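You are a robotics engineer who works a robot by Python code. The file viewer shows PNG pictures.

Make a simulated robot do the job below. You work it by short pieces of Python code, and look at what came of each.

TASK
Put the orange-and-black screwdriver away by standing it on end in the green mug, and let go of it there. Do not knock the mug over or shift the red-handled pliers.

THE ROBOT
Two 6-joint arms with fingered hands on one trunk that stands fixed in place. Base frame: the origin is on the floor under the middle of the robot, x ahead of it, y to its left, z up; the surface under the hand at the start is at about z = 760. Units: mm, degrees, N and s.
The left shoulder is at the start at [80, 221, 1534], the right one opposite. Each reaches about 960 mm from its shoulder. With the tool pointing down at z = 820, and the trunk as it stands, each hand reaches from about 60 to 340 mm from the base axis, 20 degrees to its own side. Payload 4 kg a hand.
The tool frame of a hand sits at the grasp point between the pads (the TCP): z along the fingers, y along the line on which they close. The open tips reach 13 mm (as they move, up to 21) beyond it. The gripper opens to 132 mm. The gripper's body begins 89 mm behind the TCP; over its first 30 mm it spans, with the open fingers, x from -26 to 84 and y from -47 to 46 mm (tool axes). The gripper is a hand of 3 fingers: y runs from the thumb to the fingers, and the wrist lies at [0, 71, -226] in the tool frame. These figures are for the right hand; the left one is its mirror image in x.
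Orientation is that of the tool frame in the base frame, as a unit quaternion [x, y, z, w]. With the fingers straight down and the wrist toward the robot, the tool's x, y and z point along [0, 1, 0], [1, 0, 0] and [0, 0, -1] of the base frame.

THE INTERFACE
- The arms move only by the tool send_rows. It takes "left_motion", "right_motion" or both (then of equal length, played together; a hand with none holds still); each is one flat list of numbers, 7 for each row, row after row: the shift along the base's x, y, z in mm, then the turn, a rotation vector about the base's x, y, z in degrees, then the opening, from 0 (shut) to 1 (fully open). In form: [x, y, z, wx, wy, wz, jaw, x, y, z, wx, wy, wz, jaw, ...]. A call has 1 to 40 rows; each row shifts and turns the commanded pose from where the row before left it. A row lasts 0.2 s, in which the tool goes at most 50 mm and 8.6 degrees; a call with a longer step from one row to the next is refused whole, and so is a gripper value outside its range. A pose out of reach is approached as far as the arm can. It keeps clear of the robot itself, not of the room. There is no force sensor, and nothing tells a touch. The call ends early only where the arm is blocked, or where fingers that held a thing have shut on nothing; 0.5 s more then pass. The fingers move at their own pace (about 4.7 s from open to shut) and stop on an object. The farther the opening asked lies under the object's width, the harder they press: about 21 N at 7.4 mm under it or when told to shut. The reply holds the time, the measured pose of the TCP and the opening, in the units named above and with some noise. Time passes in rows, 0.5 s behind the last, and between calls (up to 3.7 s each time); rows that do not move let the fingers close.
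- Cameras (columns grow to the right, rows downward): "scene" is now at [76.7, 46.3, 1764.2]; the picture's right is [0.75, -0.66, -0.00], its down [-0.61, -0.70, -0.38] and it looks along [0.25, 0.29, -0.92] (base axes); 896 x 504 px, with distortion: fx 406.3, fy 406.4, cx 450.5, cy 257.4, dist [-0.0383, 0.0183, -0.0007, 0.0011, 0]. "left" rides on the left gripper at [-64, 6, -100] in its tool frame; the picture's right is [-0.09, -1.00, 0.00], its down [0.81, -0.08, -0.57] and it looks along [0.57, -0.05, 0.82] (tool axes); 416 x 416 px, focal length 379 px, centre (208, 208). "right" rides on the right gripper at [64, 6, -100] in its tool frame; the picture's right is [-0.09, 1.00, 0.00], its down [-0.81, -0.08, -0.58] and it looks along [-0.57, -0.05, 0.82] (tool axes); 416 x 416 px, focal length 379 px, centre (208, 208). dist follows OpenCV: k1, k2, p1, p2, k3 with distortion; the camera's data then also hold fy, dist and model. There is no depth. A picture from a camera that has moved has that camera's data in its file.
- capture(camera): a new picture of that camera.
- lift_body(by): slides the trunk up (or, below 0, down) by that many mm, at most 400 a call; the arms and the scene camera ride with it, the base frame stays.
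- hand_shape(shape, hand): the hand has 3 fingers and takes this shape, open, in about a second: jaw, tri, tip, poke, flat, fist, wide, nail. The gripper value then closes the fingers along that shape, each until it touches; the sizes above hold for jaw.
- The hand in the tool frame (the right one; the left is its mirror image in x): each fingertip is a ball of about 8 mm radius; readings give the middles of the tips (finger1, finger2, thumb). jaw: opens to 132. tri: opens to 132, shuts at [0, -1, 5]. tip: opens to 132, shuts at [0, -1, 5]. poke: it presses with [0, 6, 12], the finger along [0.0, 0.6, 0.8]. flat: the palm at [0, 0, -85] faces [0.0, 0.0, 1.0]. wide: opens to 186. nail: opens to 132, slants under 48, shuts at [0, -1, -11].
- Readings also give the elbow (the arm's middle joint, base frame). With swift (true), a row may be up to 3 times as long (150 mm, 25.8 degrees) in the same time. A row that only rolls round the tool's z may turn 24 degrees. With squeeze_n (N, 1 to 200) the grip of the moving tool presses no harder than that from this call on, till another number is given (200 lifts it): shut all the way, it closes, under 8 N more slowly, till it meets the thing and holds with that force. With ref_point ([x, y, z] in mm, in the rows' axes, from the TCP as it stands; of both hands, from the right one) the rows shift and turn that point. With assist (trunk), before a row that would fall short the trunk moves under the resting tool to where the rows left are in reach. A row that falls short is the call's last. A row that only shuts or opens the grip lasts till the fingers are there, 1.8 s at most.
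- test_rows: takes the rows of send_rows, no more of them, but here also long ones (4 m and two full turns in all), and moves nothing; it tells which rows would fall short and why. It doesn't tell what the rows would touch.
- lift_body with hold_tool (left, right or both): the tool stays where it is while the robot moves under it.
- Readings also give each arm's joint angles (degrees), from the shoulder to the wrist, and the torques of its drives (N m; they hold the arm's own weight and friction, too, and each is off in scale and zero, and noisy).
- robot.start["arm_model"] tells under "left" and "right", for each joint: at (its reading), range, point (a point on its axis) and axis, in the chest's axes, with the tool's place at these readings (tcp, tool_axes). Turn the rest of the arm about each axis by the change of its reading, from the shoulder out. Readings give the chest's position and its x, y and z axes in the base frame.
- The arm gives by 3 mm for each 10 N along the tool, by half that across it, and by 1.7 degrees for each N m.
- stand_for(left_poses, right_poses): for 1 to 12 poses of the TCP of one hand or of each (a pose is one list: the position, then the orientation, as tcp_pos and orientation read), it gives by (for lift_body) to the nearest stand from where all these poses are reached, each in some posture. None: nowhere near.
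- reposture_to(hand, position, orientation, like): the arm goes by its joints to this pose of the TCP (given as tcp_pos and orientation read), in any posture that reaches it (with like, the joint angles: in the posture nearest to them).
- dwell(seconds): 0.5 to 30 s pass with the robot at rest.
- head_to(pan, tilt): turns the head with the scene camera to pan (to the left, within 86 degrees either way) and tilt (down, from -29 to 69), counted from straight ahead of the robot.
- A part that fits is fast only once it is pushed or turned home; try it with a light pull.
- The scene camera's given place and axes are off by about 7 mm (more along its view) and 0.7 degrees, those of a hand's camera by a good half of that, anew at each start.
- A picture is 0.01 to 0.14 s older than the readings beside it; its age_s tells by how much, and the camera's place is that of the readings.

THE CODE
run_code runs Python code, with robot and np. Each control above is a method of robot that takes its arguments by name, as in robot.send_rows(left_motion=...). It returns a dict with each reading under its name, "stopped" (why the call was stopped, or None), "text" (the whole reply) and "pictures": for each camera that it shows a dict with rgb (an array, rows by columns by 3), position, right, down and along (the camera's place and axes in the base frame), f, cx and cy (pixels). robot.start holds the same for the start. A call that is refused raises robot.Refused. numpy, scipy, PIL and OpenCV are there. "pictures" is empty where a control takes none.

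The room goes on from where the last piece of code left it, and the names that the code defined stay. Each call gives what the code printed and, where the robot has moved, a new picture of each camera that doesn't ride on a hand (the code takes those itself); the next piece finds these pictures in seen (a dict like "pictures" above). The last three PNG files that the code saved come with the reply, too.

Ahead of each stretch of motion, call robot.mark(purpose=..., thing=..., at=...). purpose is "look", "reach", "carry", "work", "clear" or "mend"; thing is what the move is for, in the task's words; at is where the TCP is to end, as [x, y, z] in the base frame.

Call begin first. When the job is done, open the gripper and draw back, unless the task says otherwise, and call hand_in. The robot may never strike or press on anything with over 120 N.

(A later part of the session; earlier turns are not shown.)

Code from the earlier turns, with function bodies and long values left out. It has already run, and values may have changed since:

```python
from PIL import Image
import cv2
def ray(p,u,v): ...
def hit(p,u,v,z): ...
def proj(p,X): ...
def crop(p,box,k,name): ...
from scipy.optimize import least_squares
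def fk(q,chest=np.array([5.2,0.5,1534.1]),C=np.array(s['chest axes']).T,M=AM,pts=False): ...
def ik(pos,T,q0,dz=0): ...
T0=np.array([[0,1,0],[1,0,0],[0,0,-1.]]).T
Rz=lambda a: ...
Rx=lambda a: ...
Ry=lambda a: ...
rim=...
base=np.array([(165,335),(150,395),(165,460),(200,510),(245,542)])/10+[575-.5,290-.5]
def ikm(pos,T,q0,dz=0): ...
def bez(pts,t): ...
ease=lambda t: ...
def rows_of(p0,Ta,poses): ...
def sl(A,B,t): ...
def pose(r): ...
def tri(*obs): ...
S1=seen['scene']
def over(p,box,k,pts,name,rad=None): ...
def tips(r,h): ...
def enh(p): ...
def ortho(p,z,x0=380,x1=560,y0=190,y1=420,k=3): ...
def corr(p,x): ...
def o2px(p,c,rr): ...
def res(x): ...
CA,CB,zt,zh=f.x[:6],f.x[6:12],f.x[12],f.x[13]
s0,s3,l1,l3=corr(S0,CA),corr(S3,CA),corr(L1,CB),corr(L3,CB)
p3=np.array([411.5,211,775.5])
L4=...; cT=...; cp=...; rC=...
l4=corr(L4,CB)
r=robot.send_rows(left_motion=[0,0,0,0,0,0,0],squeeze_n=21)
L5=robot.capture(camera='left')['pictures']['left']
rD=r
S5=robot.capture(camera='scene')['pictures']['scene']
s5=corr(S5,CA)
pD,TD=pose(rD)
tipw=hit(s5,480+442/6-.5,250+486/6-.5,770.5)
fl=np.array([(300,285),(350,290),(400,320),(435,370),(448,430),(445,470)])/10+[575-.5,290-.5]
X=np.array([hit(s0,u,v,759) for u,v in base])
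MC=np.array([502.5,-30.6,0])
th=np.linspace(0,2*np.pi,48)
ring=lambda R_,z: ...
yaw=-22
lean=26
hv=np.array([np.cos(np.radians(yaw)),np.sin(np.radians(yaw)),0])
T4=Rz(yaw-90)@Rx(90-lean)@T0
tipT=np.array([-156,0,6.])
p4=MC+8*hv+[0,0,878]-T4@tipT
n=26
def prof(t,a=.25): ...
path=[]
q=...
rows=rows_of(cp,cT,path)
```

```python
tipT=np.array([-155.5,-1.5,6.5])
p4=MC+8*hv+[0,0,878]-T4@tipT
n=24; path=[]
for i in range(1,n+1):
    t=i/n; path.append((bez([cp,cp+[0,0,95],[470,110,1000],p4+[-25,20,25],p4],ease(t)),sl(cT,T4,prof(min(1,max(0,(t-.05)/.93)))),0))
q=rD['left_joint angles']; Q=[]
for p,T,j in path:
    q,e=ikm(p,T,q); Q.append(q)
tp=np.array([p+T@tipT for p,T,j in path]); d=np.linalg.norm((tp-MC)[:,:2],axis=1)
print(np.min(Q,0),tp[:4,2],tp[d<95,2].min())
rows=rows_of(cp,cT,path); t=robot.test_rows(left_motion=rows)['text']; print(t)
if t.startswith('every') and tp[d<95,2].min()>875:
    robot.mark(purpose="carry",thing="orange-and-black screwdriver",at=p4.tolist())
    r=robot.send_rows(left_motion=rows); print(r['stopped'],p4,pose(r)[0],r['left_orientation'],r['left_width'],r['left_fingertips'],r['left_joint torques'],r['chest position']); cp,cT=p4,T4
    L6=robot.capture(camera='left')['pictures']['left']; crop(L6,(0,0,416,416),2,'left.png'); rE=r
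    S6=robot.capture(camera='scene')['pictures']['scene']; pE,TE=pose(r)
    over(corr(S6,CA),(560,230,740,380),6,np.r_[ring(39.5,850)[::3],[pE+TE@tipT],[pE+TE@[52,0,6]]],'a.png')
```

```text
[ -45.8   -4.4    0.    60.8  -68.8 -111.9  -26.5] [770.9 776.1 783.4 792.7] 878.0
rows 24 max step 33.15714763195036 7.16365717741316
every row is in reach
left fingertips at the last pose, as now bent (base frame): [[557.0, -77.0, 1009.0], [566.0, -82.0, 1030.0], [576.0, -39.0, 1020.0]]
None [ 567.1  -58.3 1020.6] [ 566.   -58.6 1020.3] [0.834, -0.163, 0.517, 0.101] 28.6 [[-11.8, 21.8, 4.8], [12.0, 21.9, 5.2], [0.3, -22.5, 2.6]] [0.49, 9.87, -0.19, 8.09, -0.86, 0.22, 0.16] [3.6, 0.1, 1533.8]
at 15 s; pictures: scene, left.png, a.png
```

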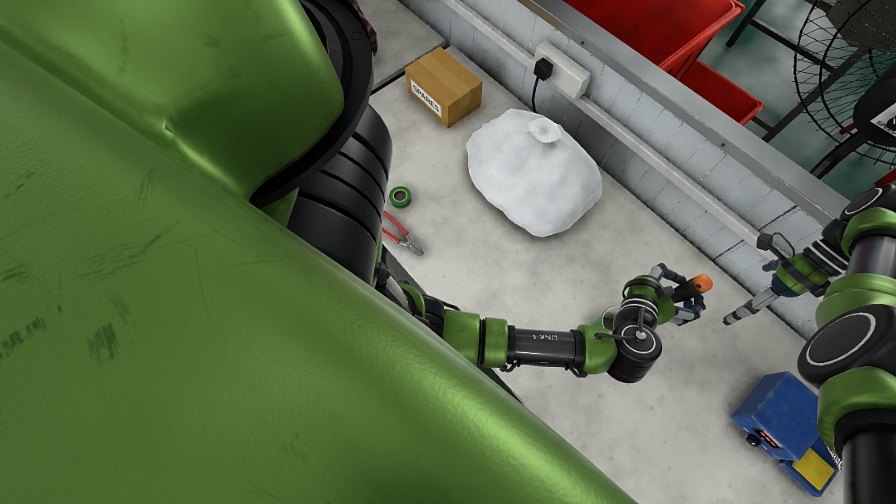

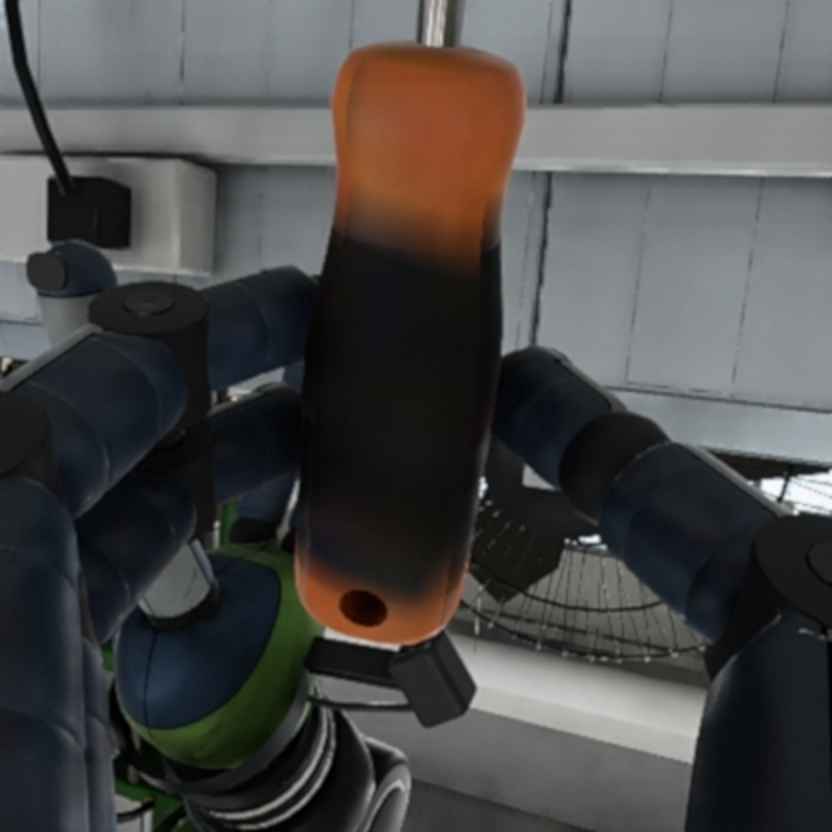

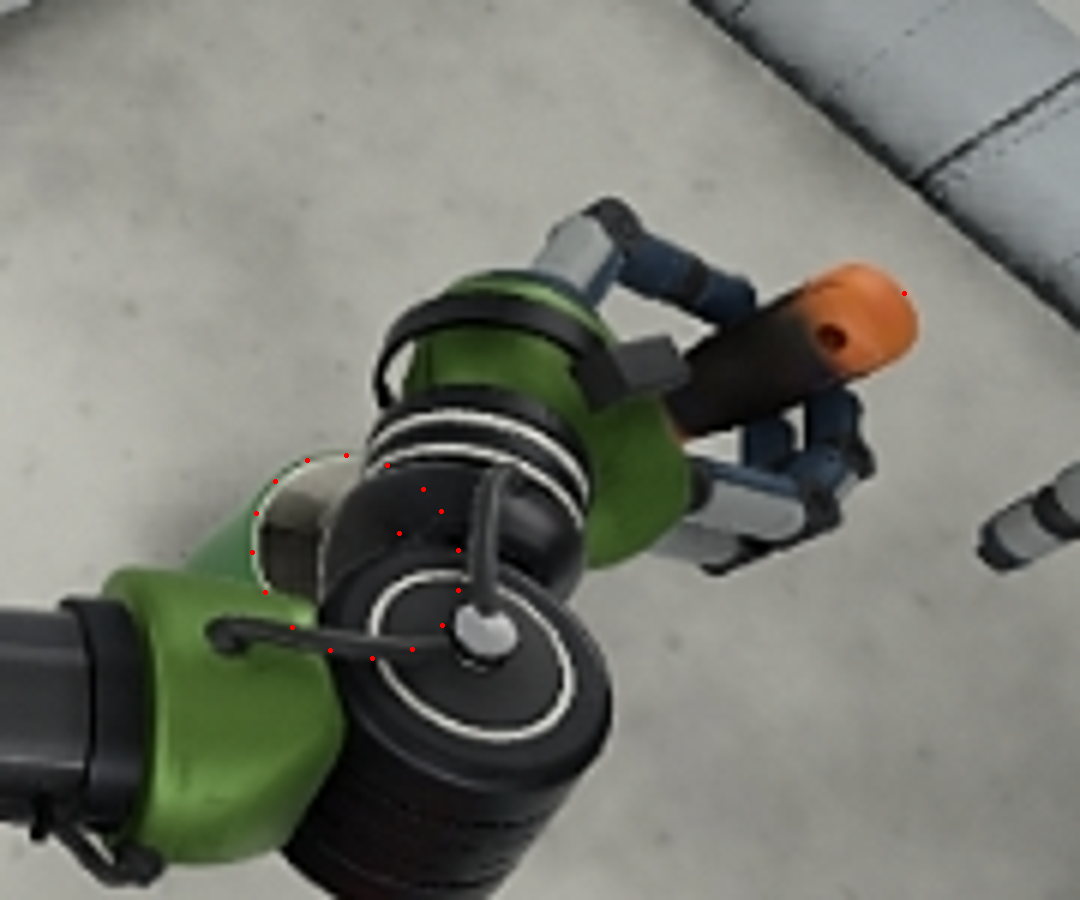

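```python
p5=MC-21*hv+[0,0,773]-T4@tipT
n=10
path=[(cp+(p5-cp)*ease(i/n),T4,0) for i in range(1,n+1)]
rows=rows_of(cp,cT,path); t=robot.test_rows(left_motion=rows)['text']; print(t)
if t.startswith('every'):
    robot.mark(purpose="carry",thing="orange-and-black screwdriver",at=p5.tolist())
    r=robot.send_rows(left_motion=rows); print(r['stopped'],p5,pose(r)[0],r['left_orientation'],r['left_width'],r['left_fingertips'],r['left_joint torques'],r['chest position']); cp=p5
    L7=robot.capture(camera='left')['pictures']['left']; rF=r
    over(corr(L7,CB),(0,0,416,416),2,np.r_[ring(39.5,850),ring(35.5,850)],'left.png')
    S7=robot.capture(camera='scene')['pictures']['scene']; pE,TE=pose(r); print(pE+TE@tipT)
    over(corr(S7,CA),(540,240,720,390),6,np.r_[ring(39.5,850)[::3],[pE+TE@tipT],[pE+TE@[52,0,6]]],'a.png')
```

```text
rows 10 max step 16.121813297517082 0.0
every row is in reach
left fingertips at the last pose, as now bent (base frame): [[530.0, -66.0, 904.0], [539.0, -71.0, 925.0], [549.0, -28.0, 915.0]]
None [540.3 -47.5 915.6] [538.  -47.3 917.6] [0.834, -0.163, 0.518, 0.101] 28.6 [[-11.8, 21.8, 4.8], [12.0, 21.9, 5.2], [0.3, -22.5, 2.6]] [0.58, 9.15, -0.08, 7.37, -0.79, -0.17, 0.08] [3.4, 0.2, 1533.8]
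[480.1 -22.1 775.3]
at 17 s; pictures: scene, left.png, a.png
```

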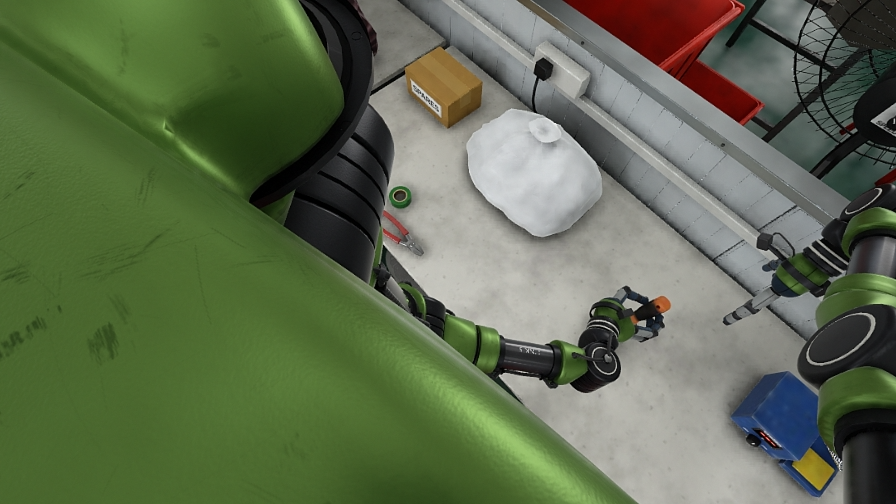

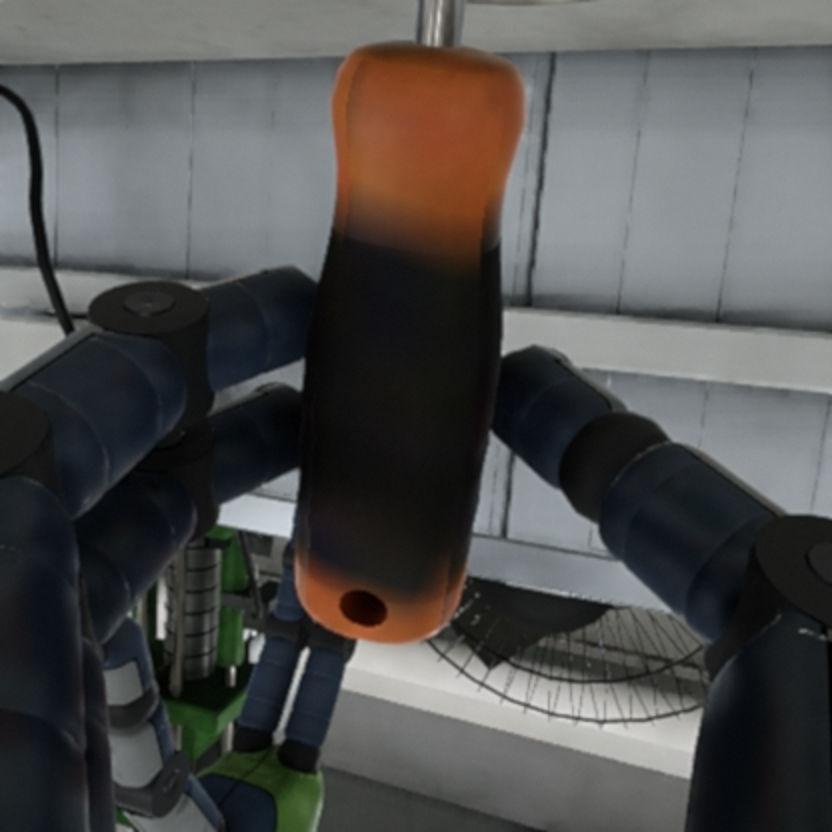

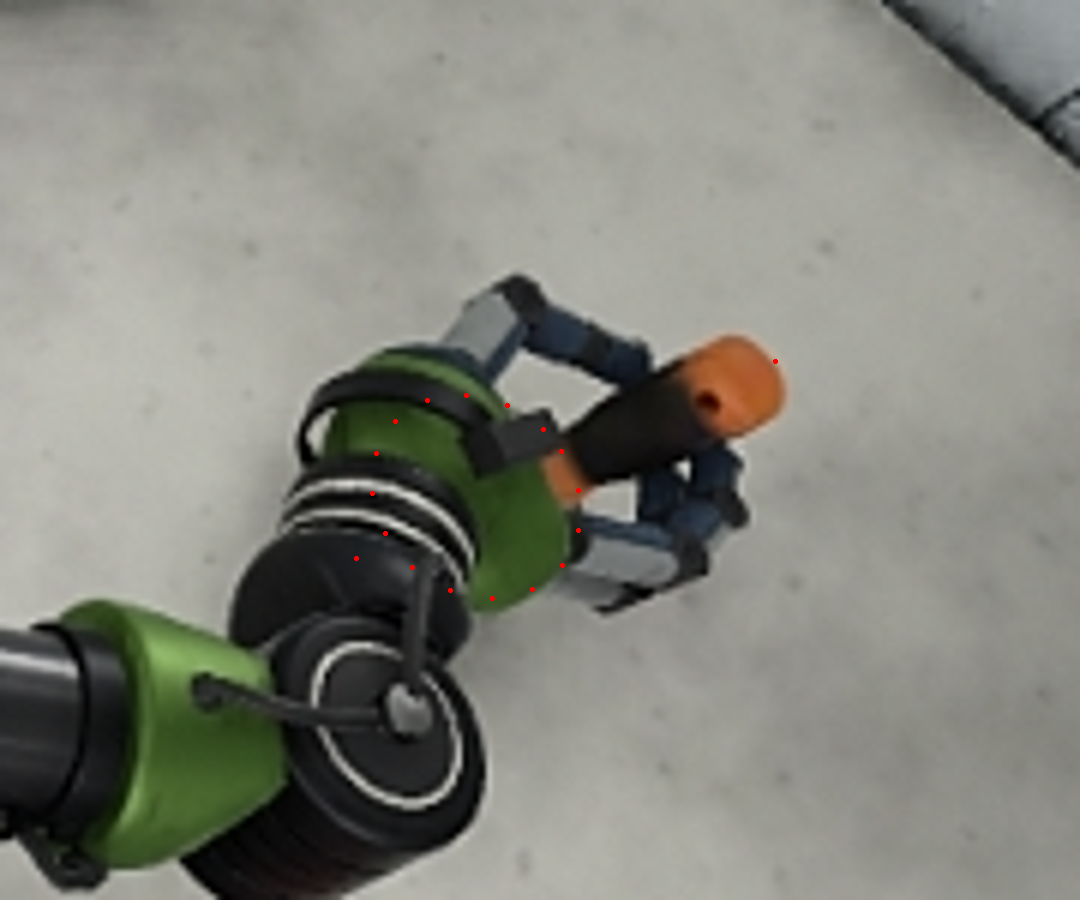

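```python
l7=corr(L7,CB); uv=proj(l7,ring(39,850)); print('predicted rim apex',uv[np.argmax(uv[:,1])])
T6=Rz(yaw-90)@Rx(90-28.5)@T0
tipA=cp+cT@tipT; tipB=MC-26.5*hv+[0,0,762.5]
n=4; path=[]
for i in range(1,n+1):
    T=sl(cT,T6,ease(i/n)); path.append((tipA+(tipB-tipA)*ease(i/n)-T@tipT,T,0))
p6=path[-1][0]
robot.mark(purpose="carry",thing="orange-and-black screwdriver",at=p6.tolist())
r=robot.send_rows(left_motion=rows_of(cp,cT,path)); print(r['stopped'],p6,pose(r)[0],r['left_orientation'],r['left_width'],r['left_fingertips'],r['left_joint torques']); cp,cT=p6,T6
L8=robot.capture(camera='left')['pictures']['left']; rG=r
over(corr(L8,CB),(0,0,416,416),2,np.r_[ring(39.5,850),ring(35.5,850)],'left.png')
crop(L8,(100,0,416,100),4,'a.png')
pE,TE=pose(r); print(pE+TE@tipT)
```

```text
predicted rim apex [266.5 -25.9]
rows 4 max step 4.61171735016536 0.8593749999999883
None [540.9 -47.7 902.3] [538.6 -47.7 904.1] [0.844, -0.165, 0.502, 0.097] 28.6 [[-12.0, 20.9, 4.1], [12.0, 21.9, 5.2], [0.3, -22.5, 2.6]] [0.24, 7.61, -0.23, 6.02, -0.22, -0.34, -0.15]
[475.7 -20.3 764.4]
at 19 s; pictures: scene, left.png, a.png
```

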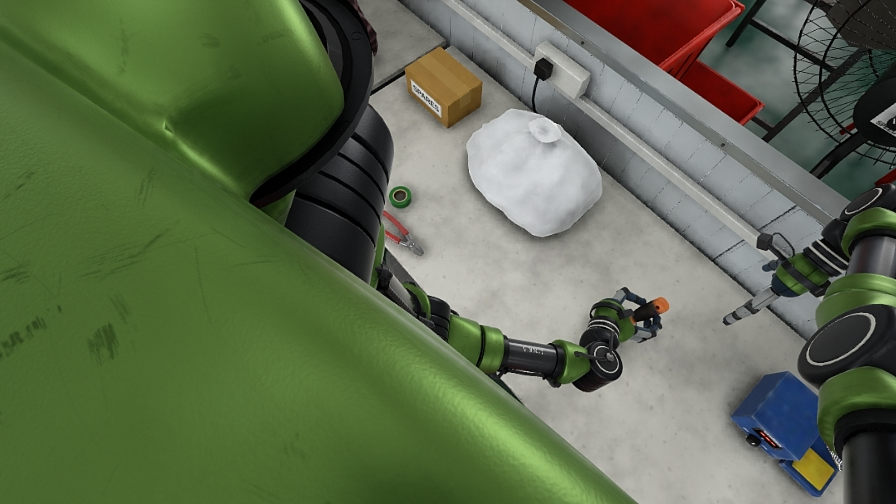

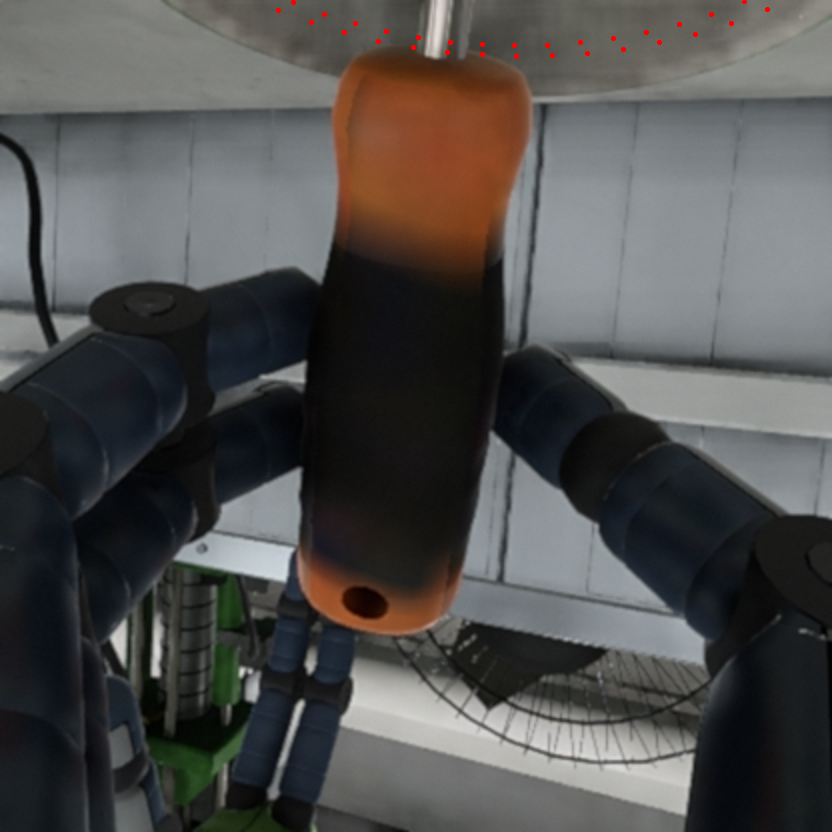

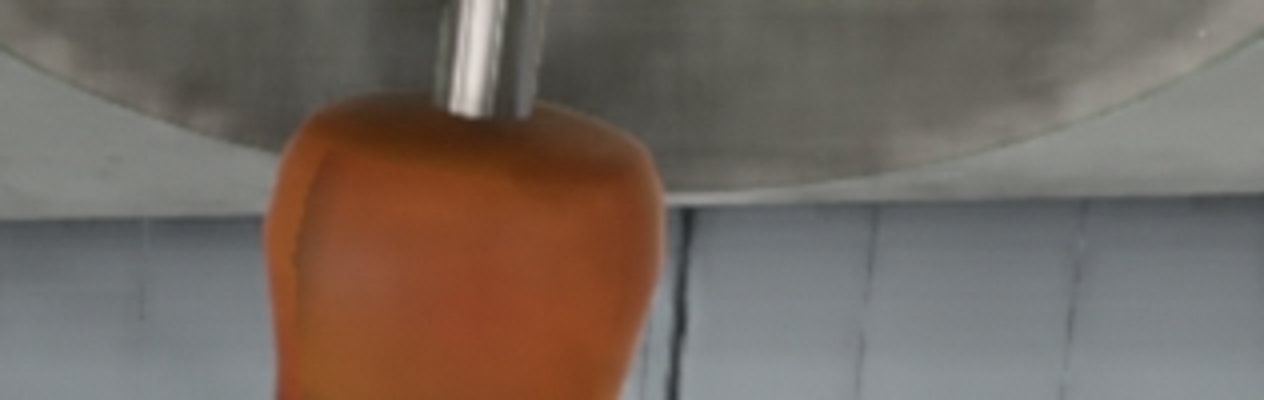

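```python
l8=corr(L8,CB); l6=corr(L6,CB)
rp=np.array([(0,45),(100,95),(200,133),(270,152),(680,190),(800,184),(900,172),(1000,148),(1100,115),(1200,70),(1260,33)])/4+[100-.5,-.5]
def rr(x):
    A=np.array([hit(l8,u,v,x[2]) for u,v in rp]); B=np.array([hit(s0,u,v,x[2]) for u,v in rim])+[x[4],x[5],0]
    return np.r_[np.linalg.norm(A[:,:2]-x[:2],axis=1)-x[3],np.linalg.norm(B[:,:2]-x[:2],axis=1)-x[3],x[4:]/3]
g=least_squares(rr,[502,-30,853,39,0,0]); print(g.x,g.fun)
MC2=np.r_[g.x[:2],0]; zr=g.x[2]
def ctr(l,a,b,w):
    da,db=ray(l,*a),ray(l,*b); m=(da+db)/np.linalg.norm(da+db); return l['position']+m*(w/2)/np.sin(np.arccos(da@db)/2)
for l,rr_,a,b,c,d in [(l7,rF,(332,100),(524,105),(295,555),(466,568)),(l8,rG,(332,115),(532,110),(299,553),(463,566))]:
    p,T=pose(rr_); C=ctr(l,np.array(a)/2-.5,np.array(b)/2-.5,26); B=ctr(l,np.array(c)/2-.5,np.array(d)/2-.5,33)
    print('collar',T.T@(C-p),'rear',T.T@(B-p),'collar along',(C-MC2)@hv,'side',np.cross(hv,C-MC2)[2],'z',C[2],'lean',np.degrees(np.arccos((B-C)[2]/np.linalg.norm(B-C))))
```

```text
[502.1 -32.  856.   39.2   2.6  -1.8] [-1.  -0.3  0.5  0.7 -0.3  0.1  0.5  0.1 -0.2 -0.3 -0.4  0.6  0.5  0.2 -0.2 -0.3 -0.5 -0.   0.9  0.8 -0.2 -0.9 -0.2  0.9 -0.6]
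collar [-43.2   2.    8.9] rear [40.2  2.6  3.8] collar along 27.869154923750507 side -2.7304404297210816 z 874.9206595902136 lean 22.816448836817383
collar [-43.8   0.7   3.7] rear [43.7  1.5  8.5] collar along 22.11770688112604 side -1.5514564939162403 z 863.8464797931284 lean 31.655099960364364
at 19 s; pictures: none, as the robot has not moved
```

```python
robot.mark(purpose="clear",thing="orange-and-black screwdriver",at=cp.tolist())
r=robot.send_rows(left_motion=[0,0,0,0,0,0,.5]); print(r['stopped'],pose(r)[0],r['left_width'],r['left_fingertips'],r['left_joint torques'])
L9=robot.capture(camera='left')['pictures']['left']; crop(L9,(0,0,416,416),2,'left.png'); rH=r
```

```text
None [538.  -47.9 903.1] 64.9 [[-11.6, 39.9, 4.9], [12.0, 40.5, 5.0], [0.2, -41.7, 4.0]] [0.46, 8.87, -0.08, 7.01, -0.59, -0.25, 0.1]
at 20 s; pictures: scene, left.png
```

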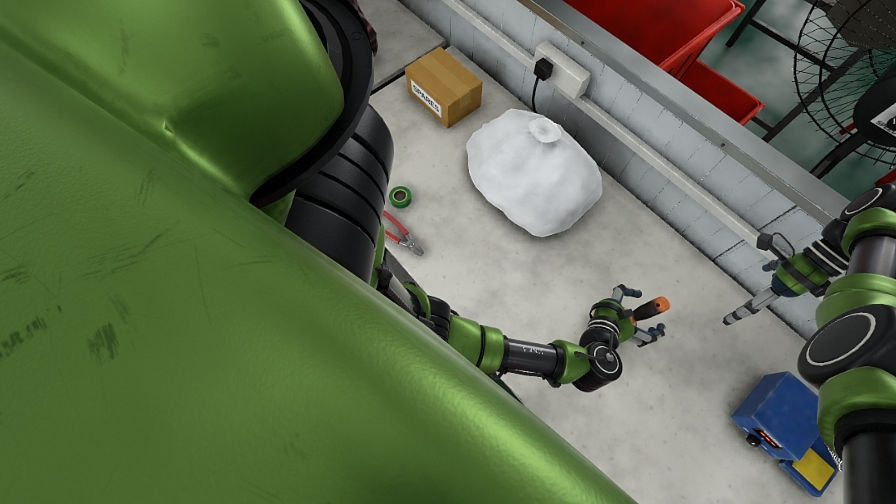

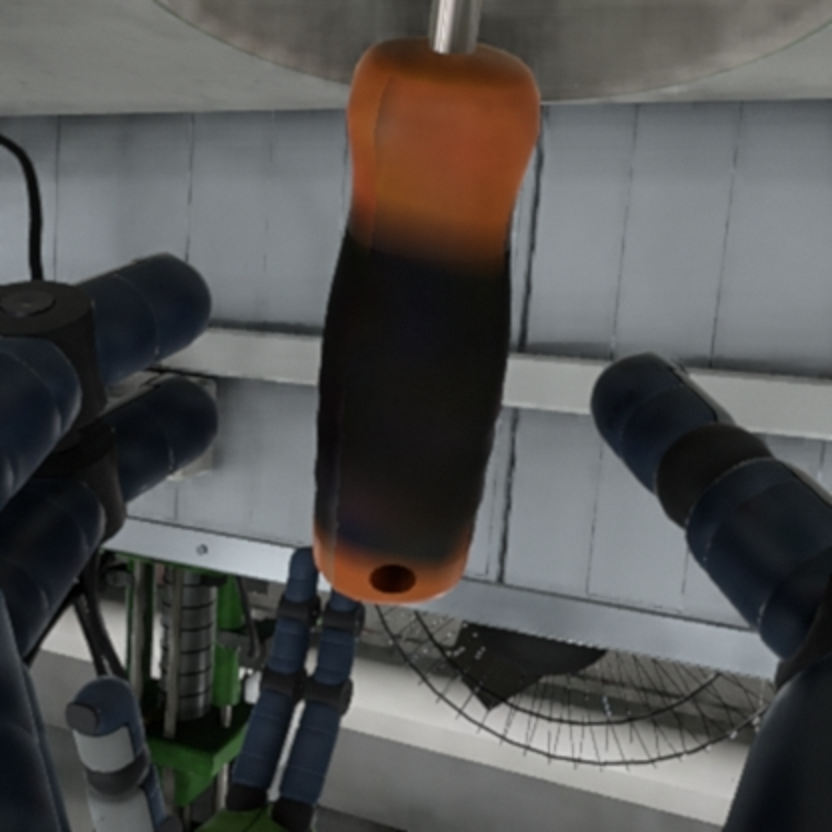

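```python
p7=np.array([440,95,1000.]); n=10
path=[(bez([cp,cp-110*cT[:,2]+[0,0,15],p7],ease(i/n)),cT,min(1,.5+.05*i)) for i in range(1,n+1)]
rows=rows_of(cp,cT,path); t=robot.test_rows(left_motion=rows)['text']; print(t)
q=rH['left_joint angles']
for p,T,j in path: q,e=ikm(p,T,q)
print(q)
if t.startswith('every'):
    robot.mark(purpose="clear",thing="orange-and-black screwdriver",at=p7.tolist())
    r=robot.send_rows(left_motion=rows); print(r['stopped'],pose(r)[0],r['left_width']); cp=p7
    S9=robot.capture(camera='scene')['pictures']['scene']; crop(S9,(570,270,700,370),8,'a.png')
    L10=robot.capture(camera='left')['pictures']['left']; crop(L10,(0,0,416,416),2,'left.png')
    b=(380,215,450,285); Image.fromarray(np.hstack([S1['rgb'][215:285,380:450],S9['rgb'][215:285,380:450]])).resize((1120,560),Image.BICUBIC).save('b.png')
```

```text
rows 10 max step 29.901086594227316 0.0
every row is in reach
left fingertips at the last pose, as now bent (base frame): [[422.0, 59.0, 988.0], [432.0, 54.0, 1009.0], [457.0, 133.0, 999.0]]
[-37.9 -28.3   0.  111.5 -69.1 -59.3 -24.1]
None [ 438.9   95.2 1000.9] 132.0
at 23 s; pictures: scene, a.png, left.png, b.png
```

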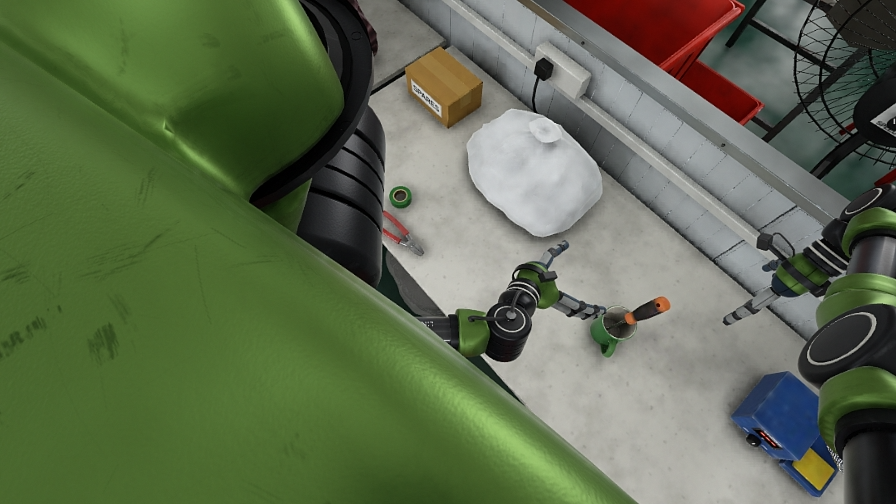

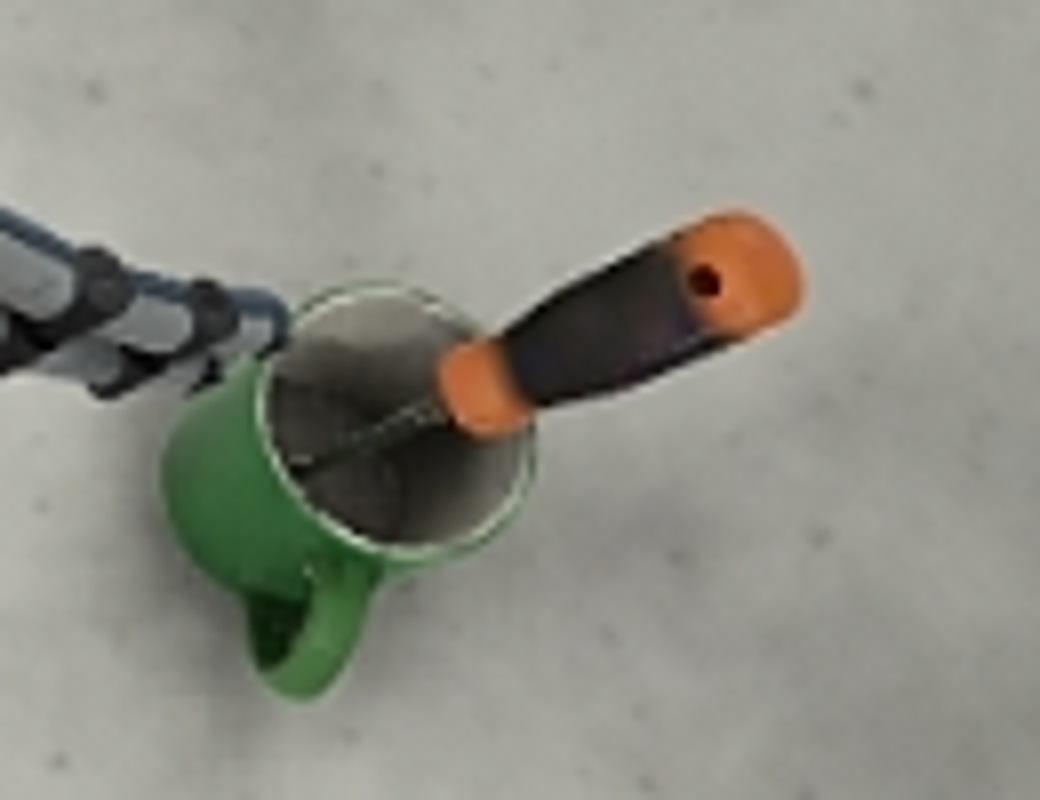

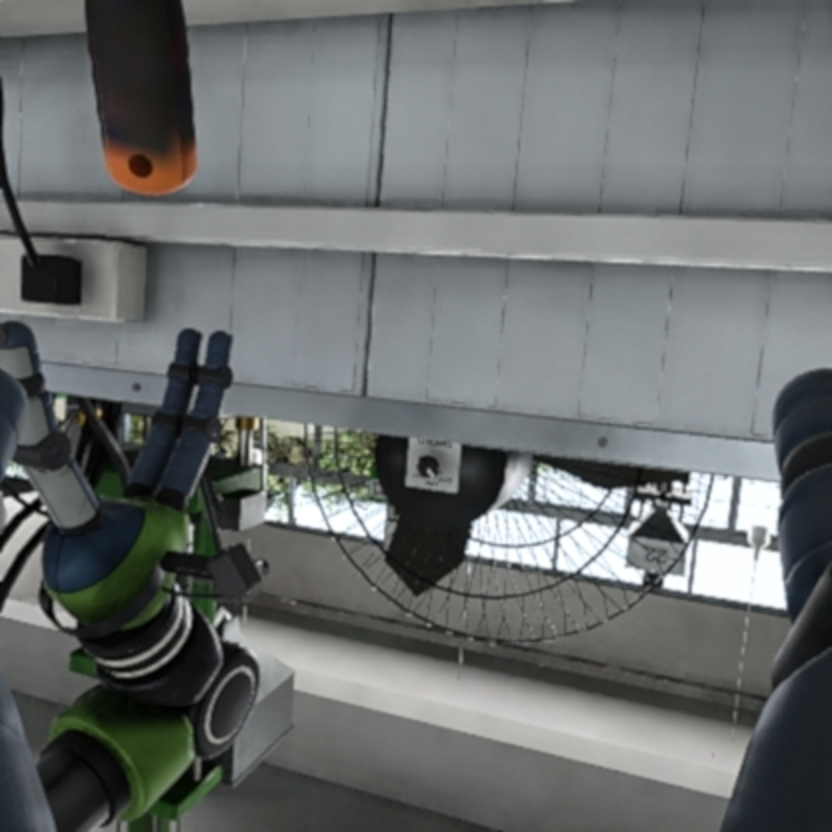

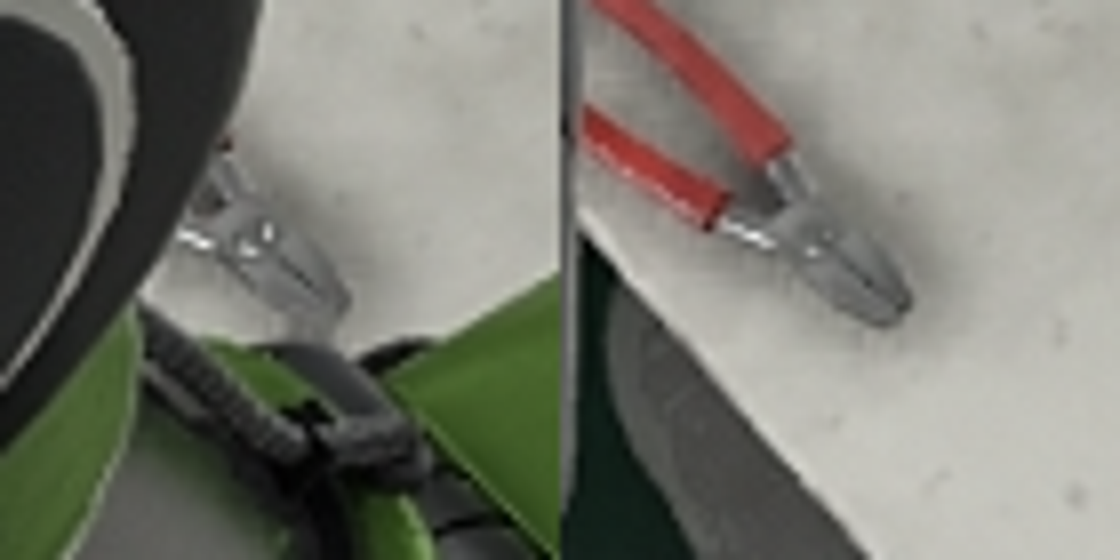

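```python
s9,l9,l10=corr(S9,CA),corr(L9,CB),corr(L10,CB)
X=tri((s9,570+705/8-.5,270+281/8-.5),(l10,69.7,82.2),(l9,196,289)); print('hole',X)
C=ctr(l9,(173.3,52),(269.3,50),26); B=ctr(l9,(156,267),(235,272),33)
a=(B-C)/np.linalg.norm(B-C); print('lean',np.degrees(np.arccos(a[2])),'tip',C-112*a,'from mug axis',np.linalg.norm((C-112*a-MC2)[:2]))
print('nearest fingertip',np.linalg.norm(tips(r,'left')-X[0],axis=1).min(),np.linalg.norm(tips(r,'right')-X[0],axis=1).min())
```

```text
hole [array([551.6, -51.9, 938.1]), array([550.6, -53.9, 938.9]), array([551.7, -52.5, 937.1])]
lean 32.5958784141655 tip [470.7 -18.4 766.3] from mug axis 34.209639555906676
nearest fingertip 167.01855172286665 126.07308666859402
at 23 s; pictures: none, as the robot has not moved
```

Request:
hand_in()

```text
Handed in.
```

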